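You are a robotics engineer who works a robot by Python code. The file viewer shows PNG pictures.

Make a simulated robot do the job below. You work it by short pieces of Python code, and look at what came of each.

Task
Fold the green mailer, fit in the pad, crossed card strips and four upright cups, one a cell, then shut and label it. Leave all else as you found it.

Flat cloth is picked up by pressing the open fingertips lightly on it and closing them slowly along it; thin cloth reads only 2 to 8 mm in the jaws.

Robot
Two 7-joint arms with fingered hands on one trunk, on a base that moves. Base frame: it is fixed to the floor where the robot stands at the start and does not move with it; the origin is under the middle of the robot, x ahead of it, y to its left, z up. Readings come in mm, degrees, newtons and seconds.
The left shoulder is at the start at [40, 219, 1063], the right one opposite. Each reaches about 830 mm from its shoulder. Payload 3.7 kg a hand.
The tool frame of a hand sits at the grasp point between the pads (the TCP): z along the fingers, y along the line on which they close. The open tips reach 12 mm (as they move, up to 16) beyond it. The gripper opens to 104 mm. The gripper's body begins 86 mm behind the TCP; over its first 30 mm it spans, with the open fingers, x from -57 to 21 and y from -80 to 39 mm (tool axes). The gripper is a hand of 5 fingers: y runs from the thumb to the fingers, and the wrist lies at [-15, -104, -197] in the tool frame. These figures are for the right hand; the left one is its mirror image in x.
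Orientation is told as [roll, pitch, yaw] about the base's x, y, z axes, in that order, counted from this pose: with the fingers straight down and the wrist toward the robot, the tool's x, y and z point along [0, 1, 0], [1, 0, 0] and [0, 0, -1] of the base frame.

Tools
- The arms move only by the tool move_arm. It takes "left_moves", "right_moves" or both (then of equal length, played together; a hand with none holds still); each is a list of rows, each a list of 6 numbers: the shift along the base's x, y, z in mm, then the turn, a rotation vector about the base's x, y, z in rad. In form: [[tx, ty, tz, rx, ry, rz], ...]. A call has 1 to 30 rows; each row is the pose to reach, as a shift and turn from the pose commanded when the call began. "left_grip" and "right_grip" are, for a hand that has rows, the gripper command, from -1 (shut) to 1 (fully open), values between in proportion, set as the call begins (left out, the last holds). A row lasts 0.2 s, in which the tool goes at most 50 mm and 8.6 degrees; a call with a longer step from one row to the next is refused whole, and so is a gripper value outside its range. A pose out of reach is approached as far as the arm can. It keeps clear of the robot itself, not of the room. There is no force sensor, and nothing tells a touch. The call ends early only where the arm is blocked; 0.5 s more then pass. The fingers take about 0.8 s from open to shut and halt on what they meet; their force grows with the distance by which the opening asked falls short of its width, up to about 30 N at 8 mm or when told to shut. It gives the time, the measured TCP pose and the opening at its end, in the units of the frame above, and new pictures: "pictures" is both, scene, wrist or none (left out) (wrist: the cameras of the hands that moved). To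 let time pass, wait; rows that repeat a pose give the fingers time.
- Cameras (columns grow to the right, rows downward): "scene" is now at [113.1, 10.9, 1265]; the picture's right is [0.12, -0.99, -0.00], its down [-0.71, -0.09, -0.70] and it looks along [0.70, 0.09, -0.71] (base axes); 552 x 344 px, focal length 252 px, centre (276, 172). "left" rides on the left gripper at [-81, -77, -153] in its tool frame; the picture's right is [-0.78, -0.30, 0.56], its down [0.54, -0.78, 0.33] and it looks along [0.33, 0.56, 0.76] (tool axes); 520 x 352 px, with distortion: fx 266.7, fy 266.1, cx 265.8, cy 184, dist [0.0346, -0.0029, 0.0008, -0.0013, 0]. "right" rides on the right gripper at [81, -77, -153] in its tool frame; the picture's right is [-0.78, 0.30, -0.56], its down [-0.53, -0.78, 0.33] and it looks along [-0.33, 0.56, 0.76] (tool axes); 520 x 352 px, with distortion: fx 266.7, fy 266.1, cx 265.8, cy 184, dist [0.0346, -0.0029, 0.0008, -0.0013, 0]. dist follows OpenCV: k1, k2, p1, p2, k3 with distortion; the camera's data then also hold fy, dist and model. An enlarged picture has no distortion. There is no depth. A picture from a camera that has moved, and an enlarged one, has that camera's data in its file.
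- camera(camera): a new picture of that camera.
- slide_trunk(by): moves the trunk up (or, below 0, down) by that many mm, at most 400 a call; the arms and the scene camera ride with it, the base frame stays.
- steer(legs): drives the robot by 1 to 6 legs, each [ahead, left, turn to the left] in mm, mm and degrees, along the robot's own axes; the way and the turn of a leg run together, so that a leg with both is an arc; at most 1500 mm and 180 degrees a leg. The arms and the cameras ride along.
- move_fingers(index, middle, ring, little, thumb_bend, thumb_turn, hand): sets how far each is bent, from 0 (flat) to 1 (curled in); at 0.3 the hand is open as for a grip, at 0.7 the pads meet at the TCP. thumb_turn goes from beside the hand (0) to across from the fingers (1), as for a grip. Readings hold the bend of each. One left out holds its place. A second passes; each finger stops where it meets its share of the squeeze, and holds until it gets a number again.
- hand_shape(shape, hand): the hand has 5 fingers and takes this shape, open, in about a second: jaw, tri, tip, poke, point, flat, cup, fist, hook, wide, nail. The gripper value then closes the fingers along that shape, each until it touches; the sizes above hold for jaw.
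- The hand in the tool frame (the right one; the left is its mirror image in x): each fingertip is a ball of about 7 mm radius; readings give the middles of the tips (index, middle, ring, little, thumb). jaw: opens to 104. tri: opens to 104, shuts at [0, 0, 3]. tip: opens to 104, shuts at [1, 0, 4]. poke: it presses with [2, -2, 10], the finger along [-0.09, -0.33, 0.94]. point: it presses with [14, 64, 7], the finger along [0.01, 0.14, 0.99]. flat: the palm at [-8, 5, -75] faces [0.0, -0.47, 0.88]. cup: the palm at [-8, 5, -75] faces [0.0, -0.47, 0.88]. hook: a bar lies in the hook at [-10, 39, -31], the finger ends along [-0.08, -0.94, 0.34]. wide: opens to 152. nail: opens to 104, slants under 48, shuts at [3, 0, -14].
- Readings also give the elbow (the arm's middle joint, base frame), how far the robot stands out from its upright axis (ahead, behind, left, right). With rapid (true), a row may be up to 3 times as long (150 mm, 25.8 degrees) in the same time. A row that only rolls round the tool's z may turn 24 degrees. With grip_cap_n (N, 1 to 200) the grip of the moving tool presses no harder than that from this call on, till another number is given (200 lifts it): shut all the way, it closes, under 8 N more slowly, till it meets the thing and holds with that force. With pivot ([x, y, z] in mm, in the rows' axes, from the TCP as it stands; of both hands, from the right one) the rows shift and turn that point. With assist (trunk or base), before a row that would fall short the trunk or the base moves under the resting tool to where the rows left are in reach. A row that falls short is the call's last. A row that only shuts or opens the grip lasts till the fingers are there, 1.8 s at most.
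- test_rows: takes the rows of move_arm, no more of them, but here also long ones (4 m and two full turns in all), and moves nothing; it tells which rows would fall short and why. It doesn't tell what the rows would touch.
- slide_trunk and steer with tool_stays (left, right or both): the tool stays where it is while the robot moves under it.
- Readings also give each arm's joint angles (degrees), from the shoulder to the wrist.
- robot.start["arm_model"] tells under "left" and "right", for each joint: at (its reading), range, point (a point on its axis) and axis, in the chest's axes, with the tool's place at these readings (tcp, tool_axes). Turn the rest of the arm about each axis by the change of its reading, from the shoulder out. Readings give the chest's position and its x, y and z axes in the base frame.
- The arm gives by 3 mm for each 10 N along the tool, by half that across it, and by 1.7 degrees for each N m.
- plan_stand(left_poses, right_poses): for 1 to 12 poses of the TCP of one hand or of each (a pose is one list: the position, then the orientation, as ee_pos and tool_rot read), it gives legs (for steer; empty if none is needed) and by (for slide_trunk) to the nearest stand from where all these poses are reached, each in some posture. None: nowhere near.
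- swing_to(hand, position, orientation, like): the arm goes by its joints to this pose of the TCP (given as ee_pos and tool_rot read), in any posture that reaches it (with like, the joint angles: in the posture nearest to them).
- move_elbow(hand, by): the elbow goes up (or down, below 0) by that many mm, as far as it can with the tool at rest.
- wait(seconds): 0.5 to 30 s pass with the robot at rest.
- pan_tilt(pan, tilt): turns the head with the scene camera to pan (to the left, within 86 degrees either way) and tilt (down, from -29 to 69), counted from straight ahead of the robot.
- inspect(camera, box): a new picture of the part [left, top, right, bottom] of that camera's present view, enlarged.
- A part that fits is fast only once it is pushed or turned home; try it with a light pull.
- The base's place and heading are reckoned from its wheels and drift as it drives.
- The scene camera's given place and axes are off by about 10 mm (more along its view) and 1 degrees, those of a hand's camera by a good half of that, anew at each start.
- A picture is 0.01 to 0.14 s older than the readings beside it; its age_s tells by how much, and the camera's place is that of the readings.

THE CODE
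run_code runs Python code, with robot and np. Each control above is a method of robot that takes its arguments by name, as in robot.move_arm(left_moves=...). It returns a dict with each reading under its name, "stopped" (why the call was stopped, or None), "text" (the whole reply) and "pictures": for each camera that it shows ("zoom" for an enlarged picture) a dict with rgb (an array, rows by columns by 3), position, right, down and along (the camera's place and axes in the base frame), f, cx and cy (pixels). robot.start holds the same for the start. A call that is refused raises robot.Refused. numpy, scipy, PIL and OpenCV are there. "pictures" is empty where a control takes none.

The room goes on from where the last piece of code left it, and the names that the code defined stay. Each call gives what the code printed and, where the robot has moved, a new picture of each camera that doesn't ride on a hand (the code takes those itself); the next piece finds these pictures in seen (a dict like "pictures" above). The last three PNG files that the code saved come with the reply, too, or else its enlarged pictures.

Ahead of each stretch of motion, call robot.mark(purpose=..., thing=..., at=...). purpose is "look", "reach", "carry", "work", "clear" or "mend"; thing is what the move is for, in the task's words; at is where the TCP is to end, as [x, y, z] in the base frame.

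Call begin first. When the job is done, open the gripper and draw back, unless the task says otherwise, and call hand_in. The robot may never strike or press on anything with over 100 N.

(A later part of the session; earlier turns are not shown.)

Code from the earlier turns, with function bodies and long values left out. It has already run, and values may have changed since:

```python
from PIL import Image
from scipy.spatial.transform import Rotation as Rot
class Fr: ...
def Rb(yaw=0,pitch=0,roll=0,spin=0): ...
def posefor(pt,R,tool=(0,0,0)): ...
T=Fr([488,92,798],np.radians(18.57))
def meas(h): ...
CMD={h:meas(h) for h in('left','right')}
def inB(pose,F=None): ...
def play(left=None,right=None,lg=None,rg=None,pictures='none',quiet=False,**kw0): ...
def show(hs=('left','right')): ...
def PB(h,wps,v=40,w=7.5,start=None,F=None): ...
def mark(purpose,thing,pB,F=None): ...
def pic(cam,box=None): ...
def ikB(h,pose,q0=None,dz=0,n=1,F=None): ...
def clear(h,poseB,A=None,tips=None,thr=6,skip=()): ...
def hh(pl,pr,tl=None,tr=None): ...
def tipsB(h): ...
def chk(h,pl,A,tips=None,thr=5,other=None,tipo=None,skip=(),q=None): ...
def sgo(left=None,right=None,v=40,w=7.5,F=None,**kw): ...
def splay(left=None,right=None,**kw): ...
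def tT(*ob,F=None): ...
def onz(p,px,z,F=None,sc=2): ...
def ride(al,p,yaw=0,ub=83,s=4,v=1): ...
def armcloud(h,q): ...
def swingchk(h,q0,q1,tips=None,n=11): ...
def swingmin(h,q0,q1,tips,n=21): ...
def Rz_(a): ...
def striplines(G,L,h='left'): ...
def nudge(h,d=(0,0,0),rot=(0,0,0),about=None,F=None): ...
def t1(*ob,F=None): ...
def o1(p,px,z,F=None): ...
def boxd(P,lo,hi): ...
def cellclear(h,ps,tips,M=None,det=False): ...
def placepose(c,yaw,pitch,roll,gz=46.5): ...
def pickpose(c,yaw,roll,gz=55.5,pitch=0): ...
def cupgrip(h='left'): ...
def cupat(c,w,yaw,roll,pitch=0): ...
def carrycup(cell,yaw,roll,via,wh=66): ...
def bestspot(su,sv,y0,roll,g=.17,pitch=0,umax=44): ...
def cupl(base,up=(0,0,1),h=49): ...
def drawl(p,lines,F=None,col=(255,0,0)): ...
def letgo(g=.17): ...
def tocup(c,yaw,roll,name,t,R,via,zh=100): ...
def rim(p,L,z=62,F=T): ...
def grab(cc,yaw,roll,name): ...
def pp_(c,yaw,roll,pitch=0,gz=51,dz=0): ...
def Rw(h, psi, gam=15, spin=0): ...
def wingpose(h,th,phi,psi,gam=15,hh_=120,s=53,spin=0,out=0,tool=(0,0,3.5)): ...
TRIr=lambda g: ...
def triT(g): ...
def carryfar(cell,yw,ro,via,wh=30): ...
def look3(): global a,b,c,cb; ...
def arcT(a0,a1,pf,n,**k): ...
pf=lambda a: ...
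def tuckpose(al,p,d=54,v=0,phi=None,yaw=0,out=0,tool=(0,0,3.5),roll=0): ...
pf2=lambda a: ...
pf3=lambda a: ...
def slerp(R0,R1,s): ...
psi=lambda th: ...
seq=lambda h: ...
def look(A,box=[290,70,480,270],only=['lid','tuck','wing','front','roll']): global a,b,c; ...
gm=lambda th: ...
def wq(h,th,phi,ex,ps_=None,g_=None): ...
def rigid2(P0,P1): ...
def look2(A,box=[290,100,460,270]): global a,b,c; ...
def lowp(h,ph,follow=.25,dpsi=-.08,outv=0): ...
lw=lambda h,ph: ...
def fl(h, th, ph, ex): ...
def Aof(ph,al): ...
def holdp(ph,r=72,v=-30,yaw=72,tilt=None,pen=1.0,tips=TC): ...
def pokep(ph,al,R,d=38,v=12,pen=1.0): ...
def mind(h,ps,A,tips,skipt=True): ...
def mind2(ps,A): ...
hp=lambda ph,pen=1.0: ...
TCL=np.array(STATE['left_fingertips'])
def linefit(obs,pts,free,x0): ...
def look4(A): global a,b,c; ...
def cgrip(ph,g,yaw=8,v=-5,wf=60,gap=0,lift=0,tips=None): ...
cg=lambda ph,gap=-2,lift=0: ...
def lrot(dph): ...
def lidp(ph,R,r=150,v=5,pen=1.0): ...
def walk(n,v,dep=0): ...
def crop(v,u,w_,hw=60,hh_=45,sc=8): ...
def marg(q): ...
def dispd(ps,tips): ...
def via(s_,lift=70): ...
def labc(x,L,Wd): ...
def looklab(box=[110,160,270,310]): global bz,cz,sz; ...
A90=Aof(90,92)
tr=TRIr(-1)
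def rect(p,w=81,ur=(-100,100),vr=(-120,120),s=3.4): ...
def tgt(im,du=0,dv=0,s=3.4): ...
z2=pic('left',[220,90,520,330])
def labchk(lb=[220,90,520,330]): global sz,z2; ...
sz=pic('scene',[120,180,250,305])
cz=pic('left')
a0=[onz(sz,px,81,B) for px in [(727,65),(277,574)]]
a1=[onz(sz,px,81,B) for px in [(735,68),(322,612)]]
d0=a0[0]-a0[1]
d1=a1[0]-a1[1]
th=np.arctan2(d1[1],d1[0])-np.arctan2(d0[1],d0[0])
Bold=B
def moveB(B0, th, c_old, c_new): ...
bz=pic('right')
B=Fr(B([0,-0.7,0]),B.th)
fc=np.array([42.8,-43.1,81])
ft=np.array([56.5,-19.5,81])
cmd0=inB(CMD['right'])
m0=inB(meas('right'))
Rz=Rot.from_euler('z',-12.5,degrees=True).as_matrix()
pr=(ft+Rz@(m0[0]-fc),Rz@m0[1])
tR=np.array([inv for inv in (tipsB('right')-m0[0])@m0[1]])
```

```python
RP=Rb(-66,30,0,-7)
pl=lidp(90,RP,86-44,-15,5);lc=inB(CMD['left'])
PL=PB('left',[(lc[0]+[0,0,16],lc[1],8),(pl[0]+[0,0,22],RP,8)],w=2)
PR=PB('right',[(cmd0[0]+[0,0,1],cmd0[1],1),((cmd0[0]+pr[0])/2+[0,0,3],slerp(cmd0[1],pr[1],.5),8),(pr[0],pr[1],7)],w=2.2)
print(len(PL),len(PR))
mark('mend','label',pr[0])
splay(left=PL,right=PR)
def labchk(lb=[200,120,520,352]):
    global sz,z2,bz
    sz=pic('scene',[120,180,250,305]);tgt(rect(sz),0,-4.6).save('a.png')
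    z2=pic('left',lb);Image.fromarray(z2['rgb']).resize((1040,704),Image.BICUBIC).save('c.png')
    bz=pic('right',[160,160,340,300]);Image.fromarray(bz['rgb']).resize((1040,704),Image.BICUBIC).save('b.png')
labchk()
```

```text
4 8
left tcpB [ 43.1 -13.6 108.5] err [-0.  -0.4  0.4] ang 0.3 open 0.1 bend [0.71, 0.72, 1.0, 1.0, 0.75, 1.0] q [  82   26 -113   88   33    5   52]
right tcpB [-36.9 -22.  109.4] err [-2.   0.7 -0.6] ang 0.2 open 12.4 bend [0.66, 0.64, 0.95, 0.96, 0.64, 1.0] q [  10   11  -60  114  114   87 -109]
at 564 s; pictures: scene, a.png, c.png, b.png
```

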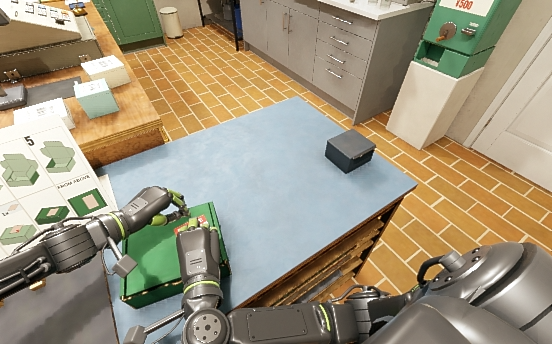

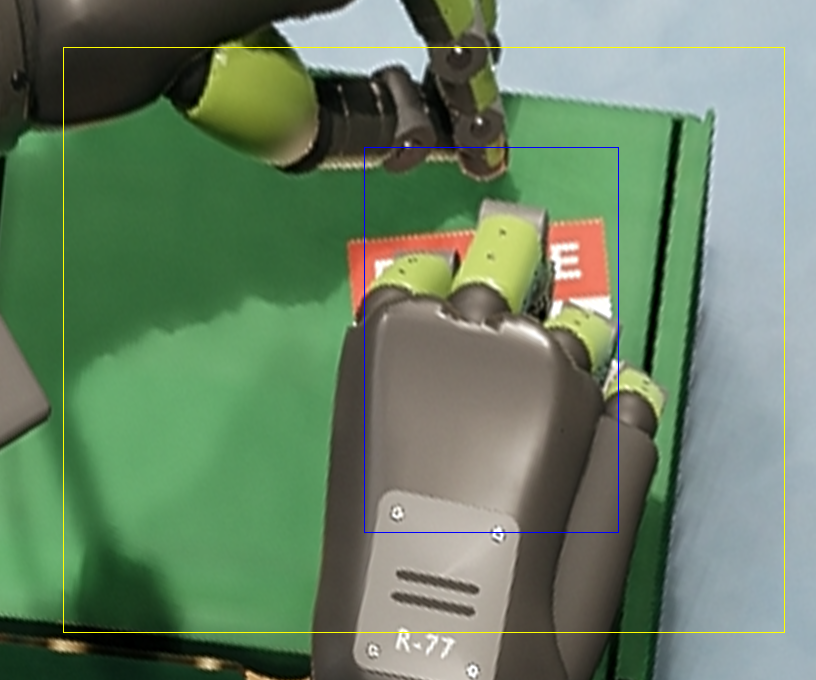

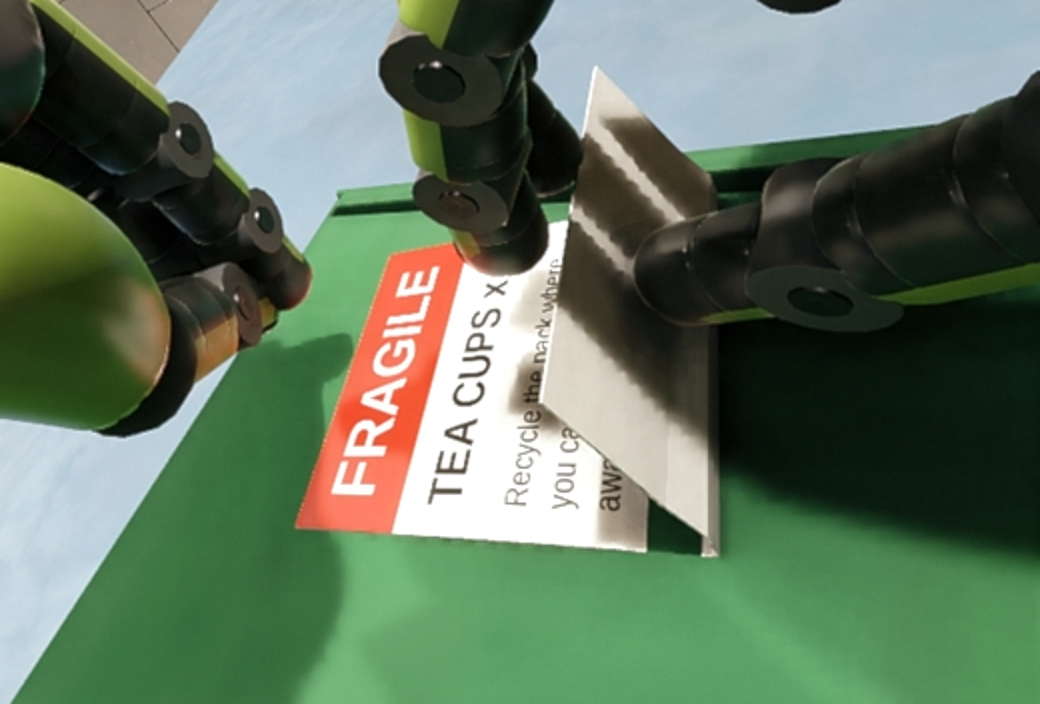

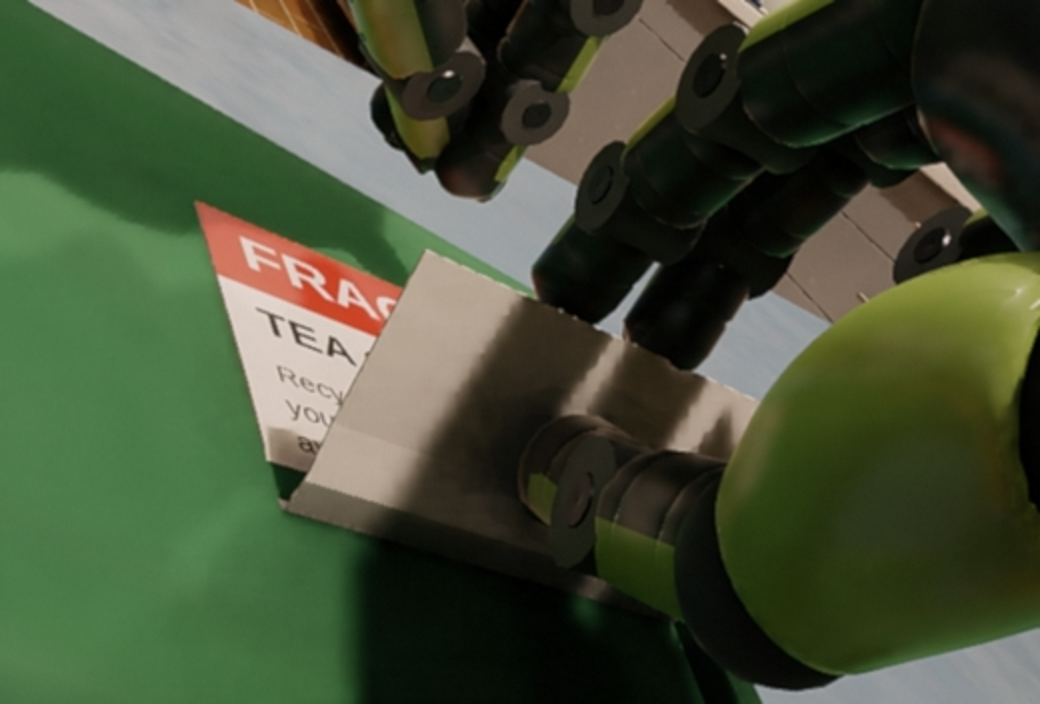

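```python
sz=pic('scene',[110,180,250,315]);Image.fromarray(sz['rgb']).resize((1104,688),Image.BICUBIC).save('a.png')
z2=pic('left',[340,200,460,310]);Image.fromarray(z2['rgb']).resize((1040,704),Image.BICUBIC).save('b.png')
cz=pic('left');Image.fromarray(cz['rgb']).resize((1040,704),Image.BICUBIC).save('c.png');show();print(tipsB('right'))
print(robot.camera(camera='right')['text'][:1500])
```

```text
left tcpB [ 43.1 -13.6 108.5] err [-0.  -0.4  0.4] ang 0.3 open 0.1 bend [0.71, 0.72, 1.0, 1.0, 0.75, 1.0] q [  82   26 -113   88   33    5   52]
right tcpB [-36.9 -22.  109.4] err [-2.   0.7 -0.6] ang 0.2 open 12.4 bend [0.66, 0.64, 0.95, 0.96, 0.64, 1.0] q [  10   11  -60  114  114   87 -109]
[[-23.9 -14.5 114.9]
 [-25.2 -33.3 115.7]
 [-85.6 -37.  144.4]
 [-92.3 -47.4 147.4]
 [-44.1 -20.1  97.3]]
taken
at 564 s; pictures: a.png, b.png, c.png
```

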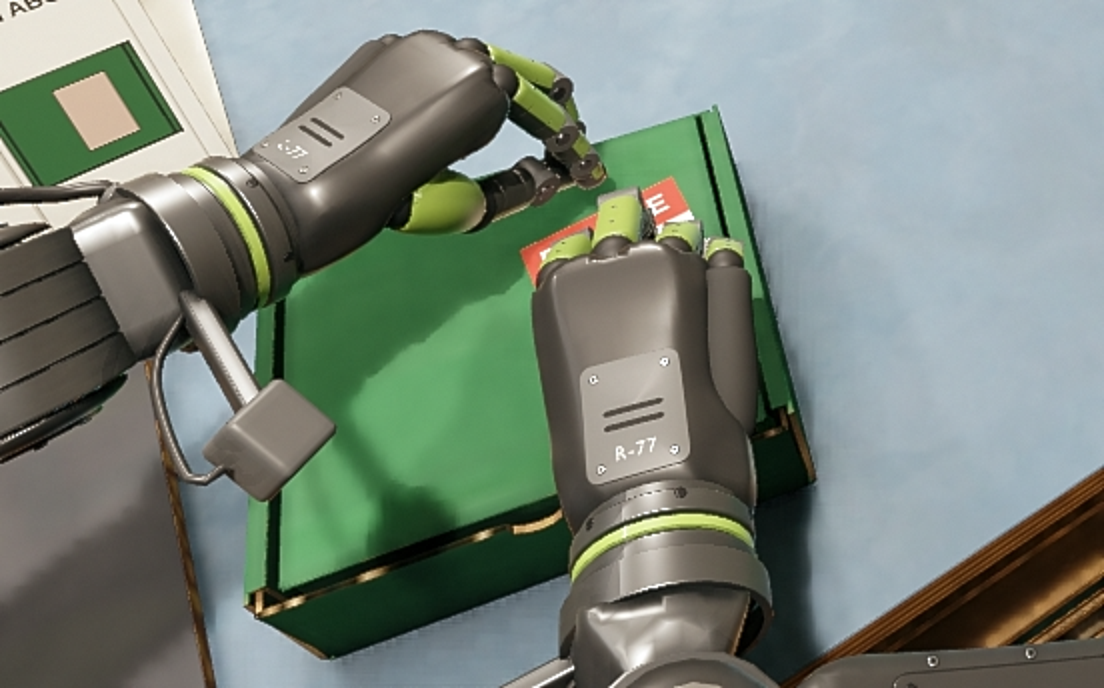

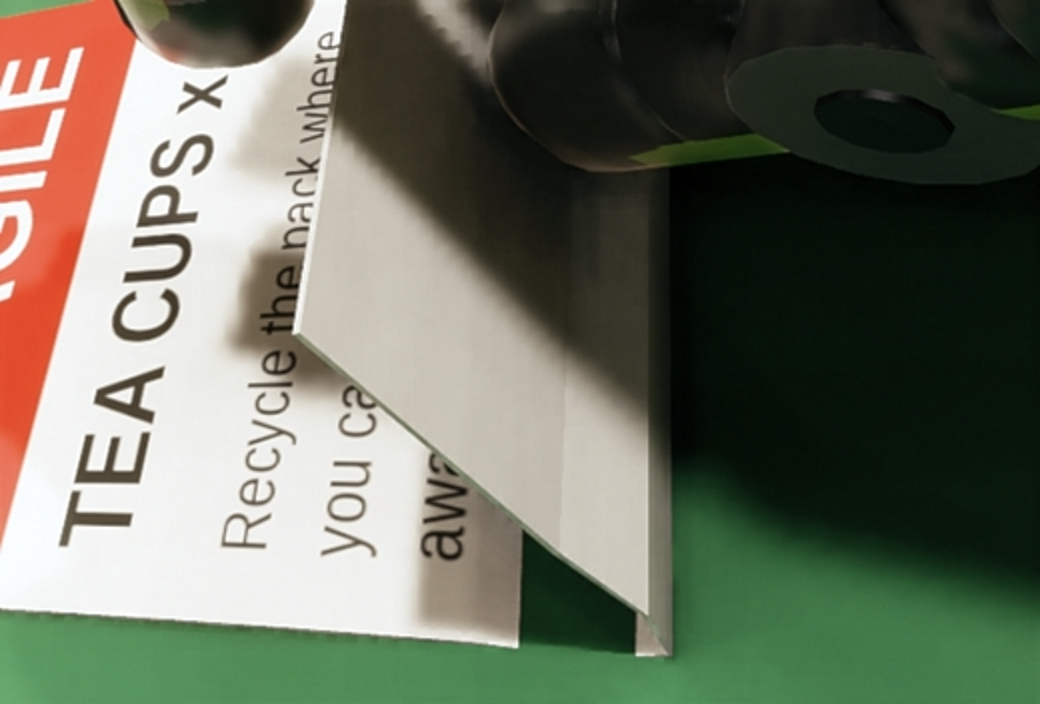

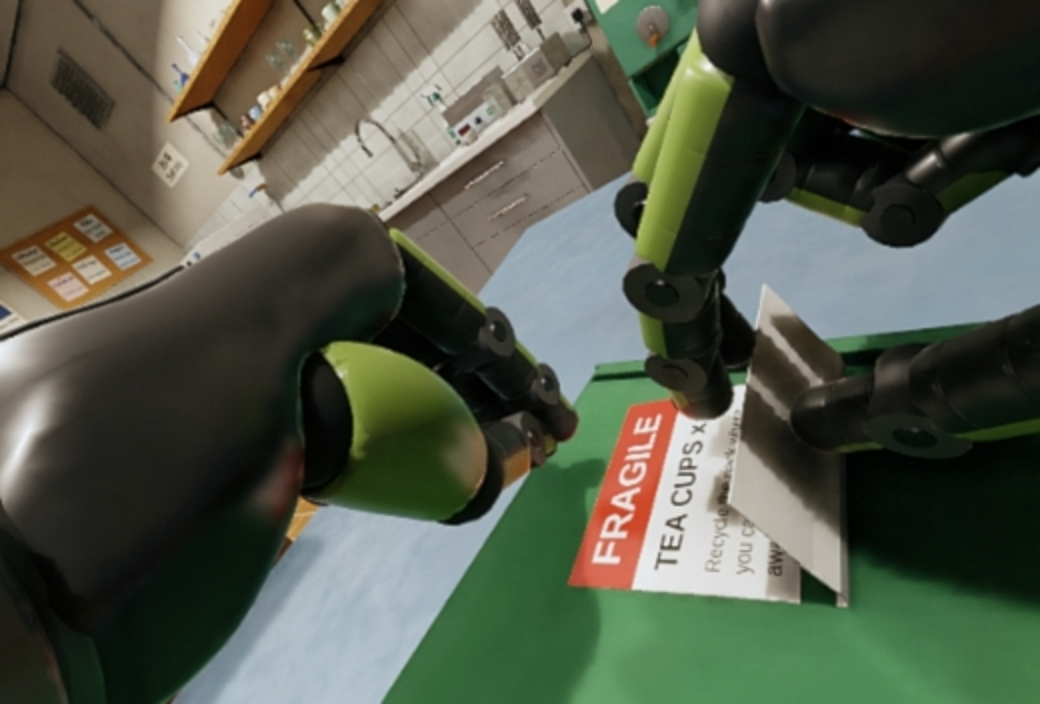

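```python
def refit(pBR,pFL,p=None):
    global B
    p=p or sz
    ref=[np.array([85.9,-112.2,81]),np.array([-85.2,101.2,81])]
    a1=[onz(p,px,81,B) for px in (pBR,pFL)]
    d0=ref[0]-ref[1];d1=a1[0]-a1[1];th=np.arctan2(d1[1],d1[0])-np.arctan2(d0[1],d0[0])
    Bo=B;B=moveB(Bo,th,(ref[0]+ref[1])/2,(a1[0]+a1[1])/2)
    print('turn',np.degrees(th).round(1),'shift',Bo.inv(B.o).round(1),'diag',np.linalg.norm(d0).round(1),np.linalg.norm(d1).round(1),'in T',T.inv(B.o).round(),np.degrees(B.th-T.th).round(1))
refit((716,106),(246,601))
tgt(rect(sz),0,-4.6).save('a.png');tgt(rect(cz,80),-2,1).save('b.png')
print('top L',tT((cz,(728,505)),(bz,(428,250*353*2/704)),F=B) if False else '')
print(bz['rgb'].shape)
sx=bz['rgb'].shape[1]*2/1040;sy=bz['rgb'].shape[0]*2/704
print('topL',tT((cz,(728,505)),(bz,(428*sx,250*sy)),F=B),'base L',tT((cz,(848,607)),(bz,(285*sx,508*sy)),F=B),'bend',tT((cz,(838,592)),(bz,(303*sx,483*sy)),F=B),'farL',tT((cz,(568,584)),(bz,(194*sx,201*sy)),F=B))
print(tipsB('right'),inB(CMD['right'])[0])
```

```text
turn -7.2 shift [-4.8 33.4  0. ] diag 273.5 275.3 in T [178.  54.   4.] -14.2
top L 
(353, 520, 3)
topL (array([-27., -23., 112.]), [0.9, 0.9]) base L (array([-35.9, -25.5,  74.7]), [1.2, 1.2]) bend (array([-35.1, -26. ,  78.7]), [1.5, 1.5]) farL (array([39.1, -9.4, 75.9]), [1.8, 1.8])
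[[-13.  -49.9 114.9]
 [-11.9 -68.7 115.7]
 [-71.4 -79.9 144.4]
 [-76.7 -91.  147.4]
 [-32.2 -58.   97.3]] [-22.9  -59.33 110.02]
at 564 s; pictures: a.png, b.png
```

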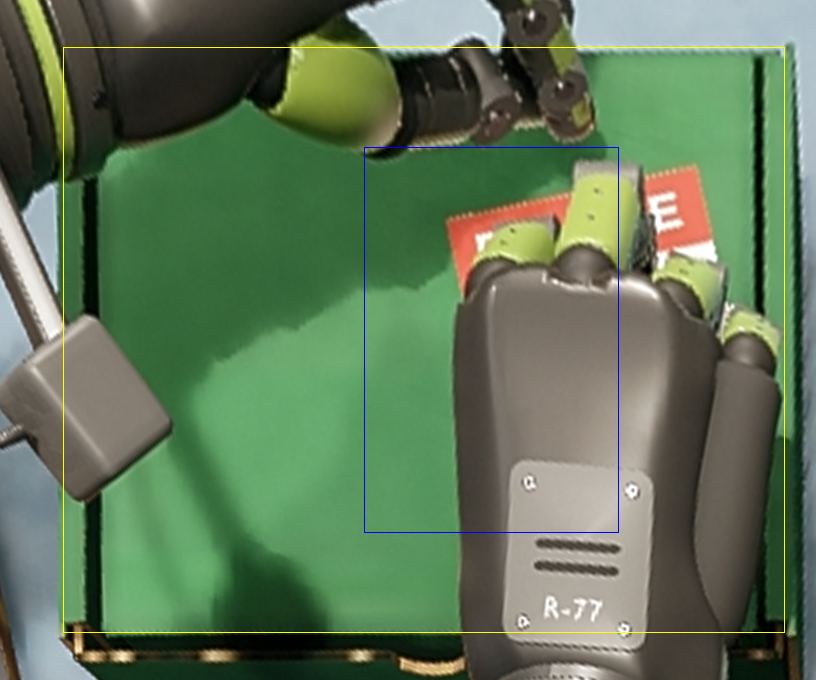

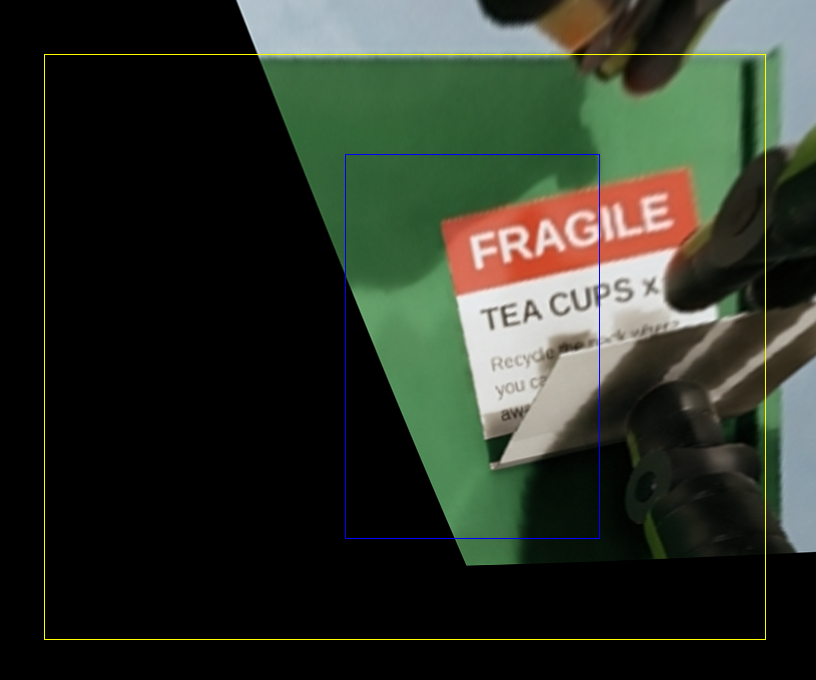

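```python
B=Fr(B([0,-0.5,0]),B.th)
m0=inB(meas('right'));tR=(tipsB('right')-m0[0])@m0[1]
th0=tipsB('right')[4]
ax=np.array([np.cos(np.radians(11.7)),np.sin(np.radians(11.7)),0])
R1=Rb(9,45,0)
pU=posefor(th0-22*ax+[0,-1,0],R1,tR[4]);print(pU[0].round(1),ikB('right',pU)[0].round(),clear('right',pU,A90,tR,8))
fcB=np.array([43.8,-43.,80.5])
pE=posefor(fcB-45*ax+[0,0,93],R1,[0,0,3.5]);print(pE[0].round(1),ikB('right',pE)[0].round())
for a in [(-60,30,0,-7),(-70,30,0,-7),(-75,35,0,-7)]:
  R=Rb(*a)
  for u,v in ((-40,25),(-25,20),(-10,15)):
    pl=lidp(90,R,86-u,v,8);print(a,u,v,ikB('left',pl)[0].round(),hh(pl,m0,TCL,tR),'|',hh(pl,pU,TCL,tR),'|',hh(pl,pE,TCL,tR))
```

```text
[-46.5 -62.1 109.4] [   8.   22.  -63.  123.  120.   77. -109.] ['lid-th 7']
[ -2.7 -52.5 176. ] [  16.   18.  -55.  127.  132.   79. -121.]
(-60, 30, 0, -7) -40 25 [  75.   45. -111.  104.   28.    6.   45.] cam-cam 22 | f0-f0 56 | cam-cam 63
(-60, 30, 0, -7) -25 20 [  77.   42. -112.  101.   28.    7.   46.] cam-cam 18 | f0-t0 51 | cam-cam 59
(-60, 30, 0, -7) -10 15 [  78.   40. -113.   97.   29.    8.   47.] cam-cam 19 | f0-t0 49 | cam-cam 57
(-70, 30, 0, -7) -40 25 [  86.   39. -125.   96.   27.   21.   49.] cam-cam 47 | f0-f0 57 | f0-th 70
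(-70, 30, 0, -7) -25 20 [  86.   36. -125.   93.   27.   22.   50.] cam-cam 46 | f0-t0 52 | f0-th 64
(-70, 30, 0, -7) -10 15 [  86.   34. -125.   90.   28.   23.   51.] f0-f0 44 | f0-t0 50 | f1-t0 58
(-75, 35, 0, -7) -40 25 [  84.   38. -125.   90.   25.   32.   49.] f0-th 60 | f0-t0 60 | f0-th 75
(-75, 35, 0, -7) -25 20 [  84.   35. -125.   87.   25.   33.   50.] f0-f0 55 | f0-t0 55 | f0-th 69
(-75, 35, 0, -7) -10 15 [  84.   32. -125.   83.   26.   35.   51.] f0-f0 48 | f0-t0 52 | f1-t0 64
at 564 s; pictures: none, as the robot has not moved
```

```python
RP=Rb(-66,30,0,-7)
pl=lidp(90,RP,86+25,22,9);lc=inB(CMD['left']);print(lc[0].round())
PL=PB('left',[(np.array([35,0,110.]),slerp(lc[1],RP,.4),25),(pl[0]+[3,0,20],RP,25),(pl[0]+[0,0,10],RP,10),(pl[0],RP,4)])
chk('left',PL,A90,TCL,other=[CMD['right']],tipo=tR,skip=('lid',))
mark('mend','label',pl[0]);splay(left=PL)
PR=PB('right',[((m0[0]+pU[0])/2+[0,0,1.5],slerp(m0[1],R1,.5),5),(pU[0],R1,5)],w=3)
mark('mend','label',pU[0]);splay(right=PR)
print(tipsB('right'),tipsB('left'))
labchk([260,120,520,352])
```

```text
[ 53. -40. 108.]
left 8 end q [  83.   39. -121.   96.   29.   17.   48.]
left tcpB [-24.6  21.8  86.1] err [ 1.3 -2.   4. ] ang 0.4 open 0.1 bend [0.71, 0.72, 1.0, 1.0, 0.75, 1.0] q [  84   39 -121   97   28   16   49]
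right tcpB [-47.3 -60.8 109.3] err [-0.8  1.3 -0.1] ang 0.1 open 10.7 bend [0.66, 0.66, 0.95, 0.96, 0.66, 1.0] q [   8   22  -63  123  120   77 -109]
[[ -37.7  -49.3  114.7]
 [ -35.   -68.8  114.1]
 [ -87.6  -91.8  144.5]
 [ -90.2 -103.9  147.5]
 [ -56.3  -61.    96.3]] [[-31.3  14.4  84.1]
 [-16.   25.3  83.3]
 [-18.   67.3 139.4]
 [ -9.9  76.1 141.4]
 [-25.2  21.8  86.1]]
at 567 s; pictures: scene, a.png, c.png, b.png
```

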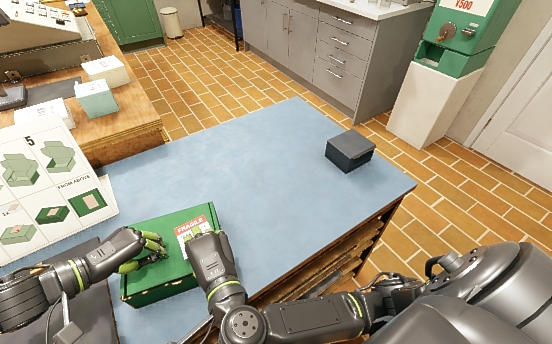

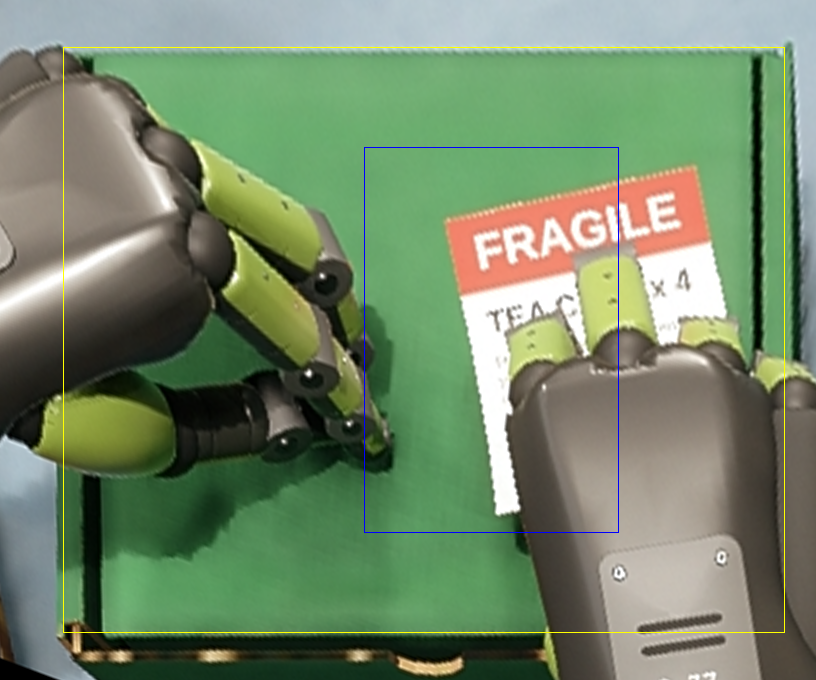

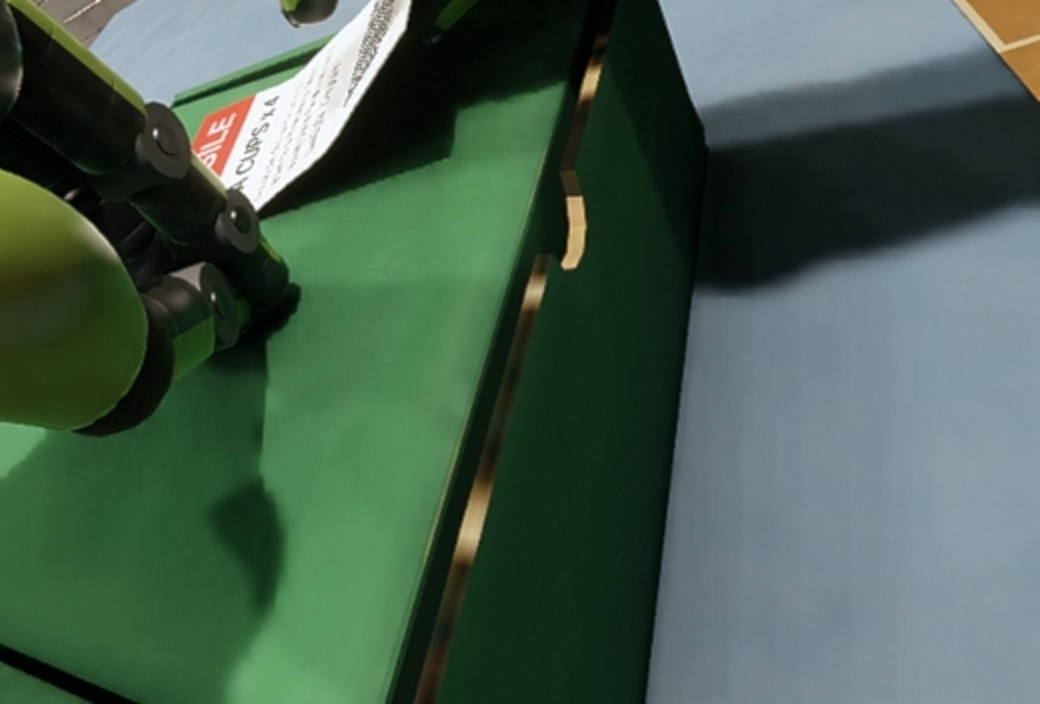

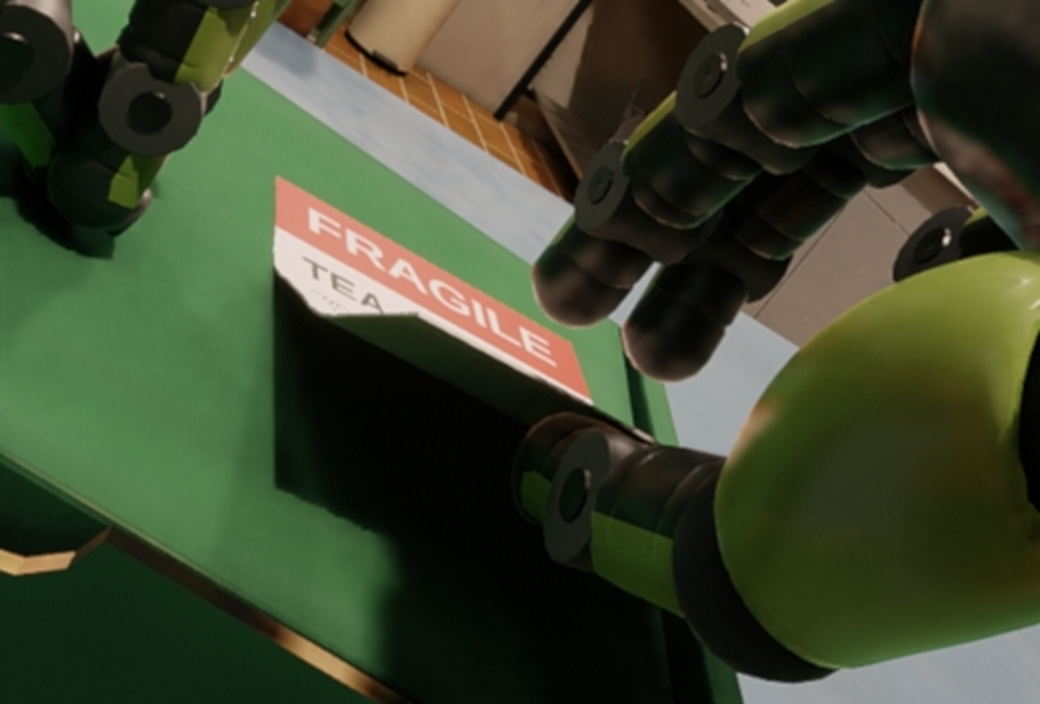

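```python
c=inB(CMD['right'])
mark('mend','label',c[0])
play(right=[CMD['right']],rg=-1,grip_cap_n=8)
print(tipsB('right'))
F0=fcB-32*ax
pin=inB(meas('right'))[0]+R1@[0,0,3.5];print(pin,(pin-F0)@ax,pin[2]-F0[2])
labchk([260,60,520,300])
```

```text
right tcpB [-46.  -60.1 110.3] err [0.5 2.  0.9] ang 0.3 open 3.7 bend [0.71, 0.71, 0.98, 0.98, 0.67, 1.0] q [   8   22  -63  124  120   77 -109]
[[ -41.3  -51.5  109.4]
 [ -39.8  -67.3  112.3]
 [ -89.   -92.8  147.3]
 [ -91.4 -103.8  150.6]
 [ -50.6  -58.8  103.6]]
[-43.58 -59.71 107.84] -56.955387294222525 27.340268998423838
at 568 s; pictures: scene, a.png, c.png, b.png
```

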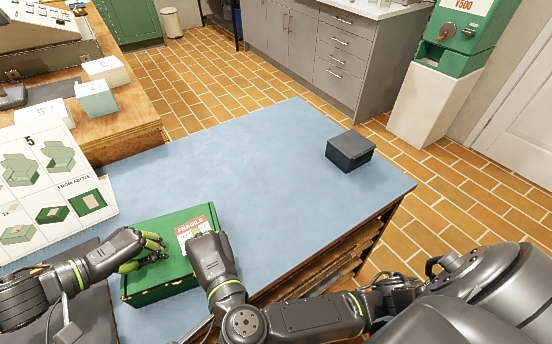

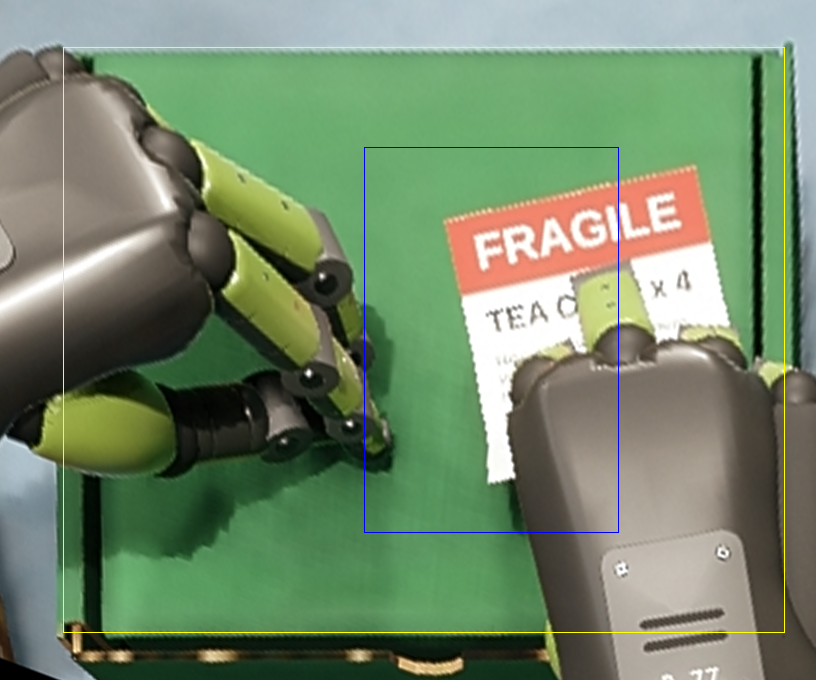

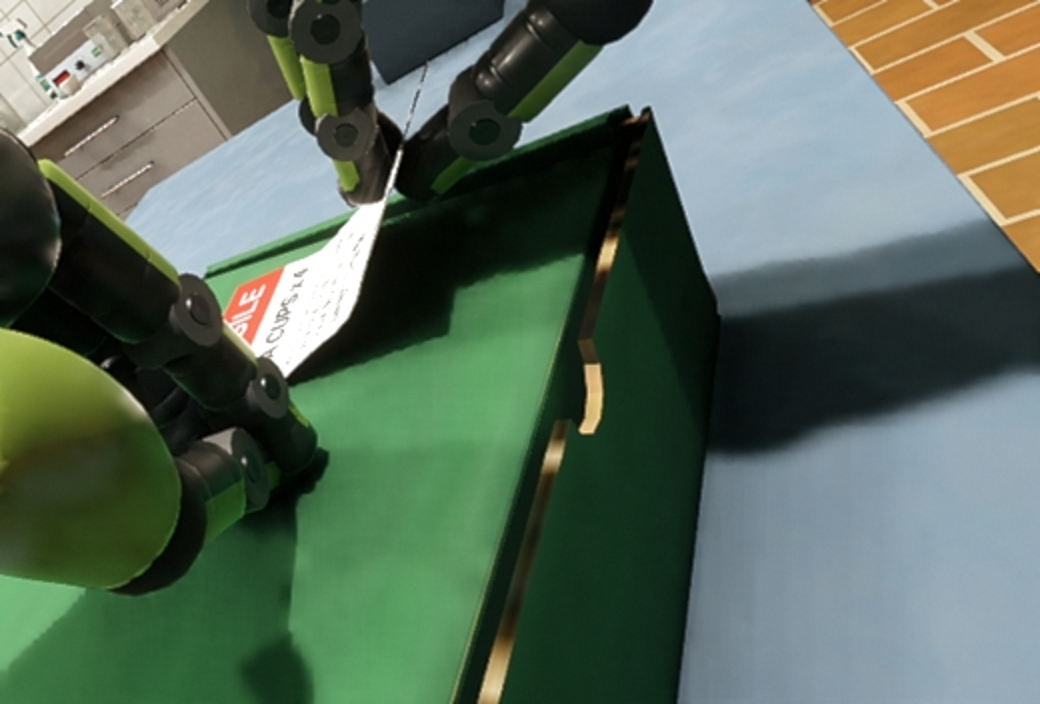

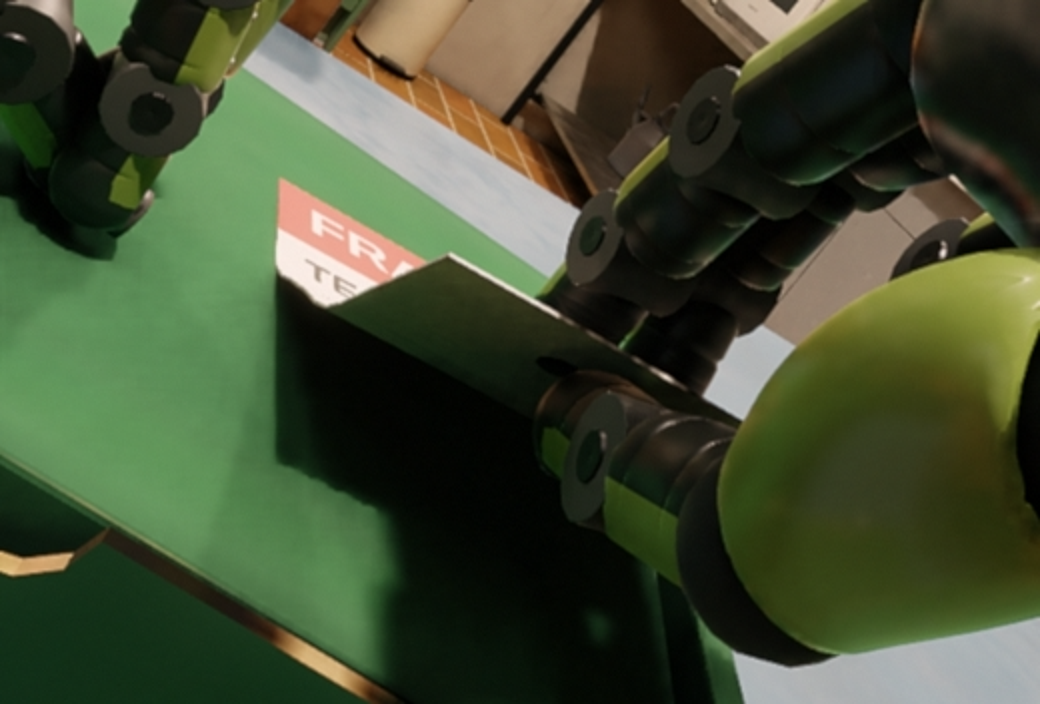

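```python
lat=np.array([-ax[1],ax[0],0]);off=((pin-F0)@lat)*lat-np.array([0,1.,0])
def peelp(h,w,p=45): return posefor(F0+off+h*ax+[0,0,w],Rb(9,p,0),[0,0,3.5])
wp=[peelp(-48,41.5)+(8,),peelp(-35,53.5)+(8,),peelp(-30,62.5)+(3,)]
mark('mend','label',wp[-1][0]);sgo(right=wp)
show(['left']);print(tipsB('right'))
labchk([260,20,520,260])
```

```text
right tcpB [-22.3 -55.3 145.8] err [-2.7  0.3  0.3] ang 0.2 open 1.2 bend [0.71, 0.71, 1.0, 1.0, 0.68, 1.0] q [  13   20  -60  126  127   79 -115]
left tcpB [-24.8  22.   86. ] err [ 1.1 -1.8  3.9] ang 0.4 open 0.1 bend [0.71, 0.72, 1.0, 1.0, 0.75, 1.0] q [  84   39 -121   97   28   16   49]
[[ -19.7  -46.3  145.9]
 [ -17.4  -63.7  145.7]
 [ -68.1  -88.2  188.8]
 [ -68.7 -100.5  190.3]
 [ -26.3  -56.2  138.6]]
at 570 s; pictures: scene, a.png, c.png, b.png
```

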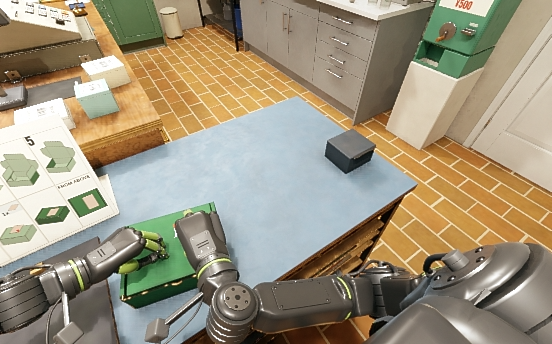

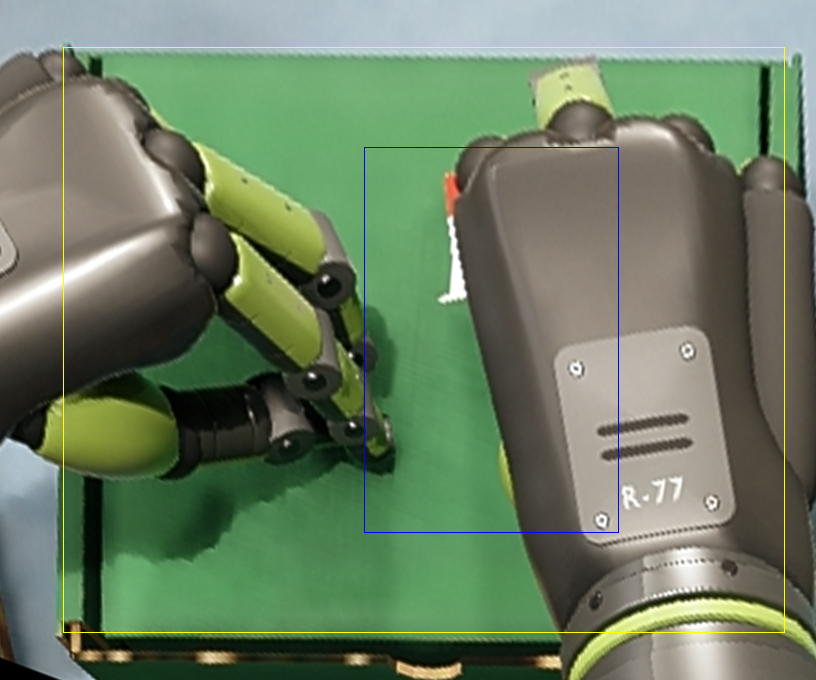

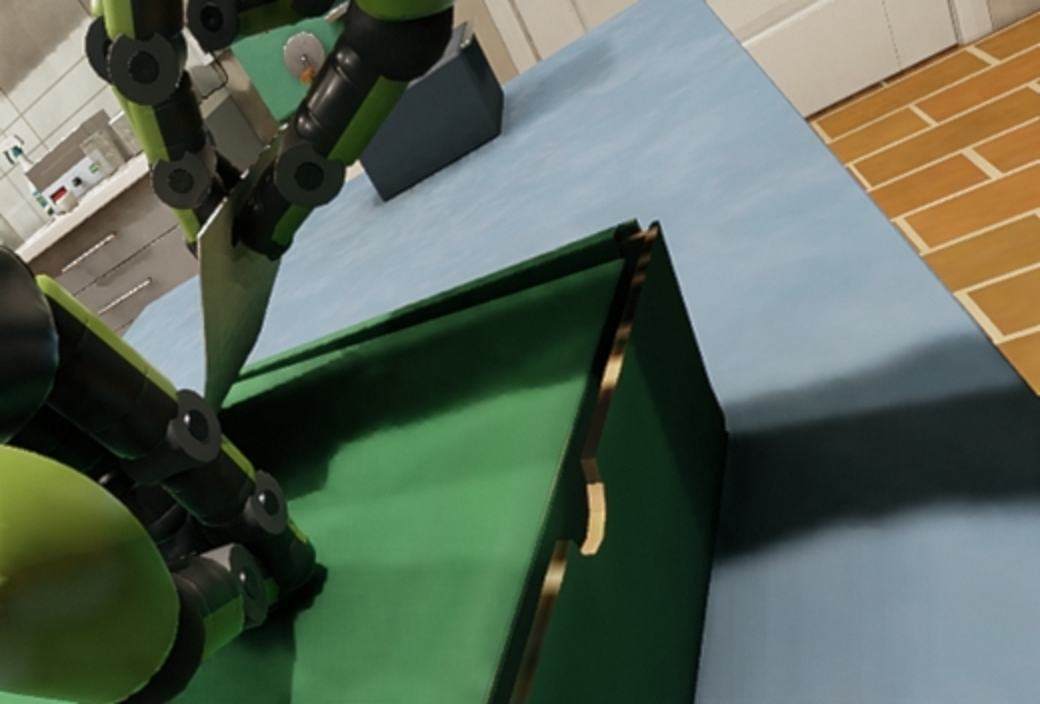

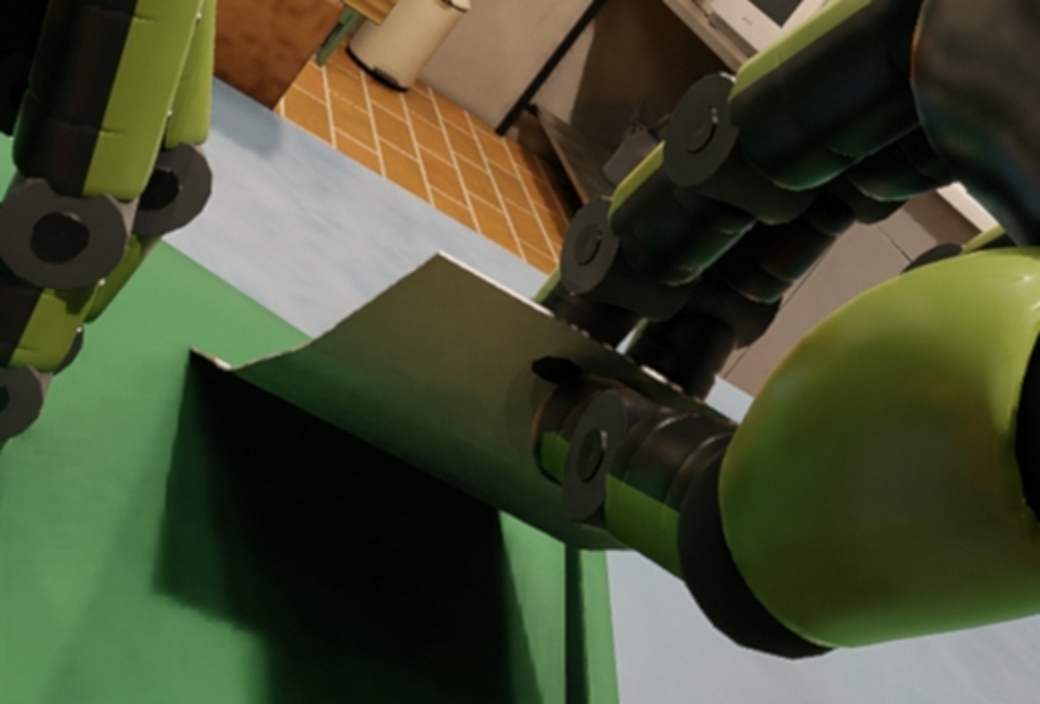

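```python
rc=inB(CMD['right']);lc=inB(CMD['left'])
r1=posefor([-24,-18,158],Rb(-3,62,0),[0,0,3.5])
RP=Rb(-62,30,0,-7)
l1=(np.array([44,58,121.]),RP)
PR=PB('right',[(rc[0]+[3,1,12],slerp(rc[1],r1[1],.2),5),((rc[0]+r1[0])/2+[1,-4,10],slerp(rc[1],r1[1],.55),9),(r1[0],r1[1],9)],w=3.5)
PL=PB('left',[(lc[0],lc[1],0.0+1),(lc[0]+[0,3,16],lc[1],10),(lc[0]+[20,25,32],slerp(lc[1],RP,.5),18),(l1[0],RP,18)])
PL=[CMD['left']]*2+PL
print(len(PL),len(PR));chk('left',PL,A90,TCL,other=PR,tipo=tr,skip=('lid',));chk('right',PR,A90,tr)
mark('mend','label',r1[0]);splay(left=PL,right=PR)
looklab([120,180,250,305])
```

```text
9 8
left 9 end q [  92.   34. -126.   84.   29.   24.   59.]
right 8 end q [  14.    8.  -67.  107.   99.   86. -104.]
left tcpB [ 45.   57.9 122.9] err [ 1.  -0.1  1.9] ang 0.5 open 0.1 bend [0.71, 0.72, 1.0, 1.0, 0.75, 1.0] q [  92   34 -126   84   28   24   60]
right tcpB [-27.9 -17.  158.2] err [-0.8  0.8 -1.4] ang 0.3 open 1.2 bend [0.71, 0.71, 1.0, 1.0, 0.68, 1.0] q [  14    8  -67  107   98   86 -105]
at 572 s; pictures: scene, a.png, b.png, c.png
```

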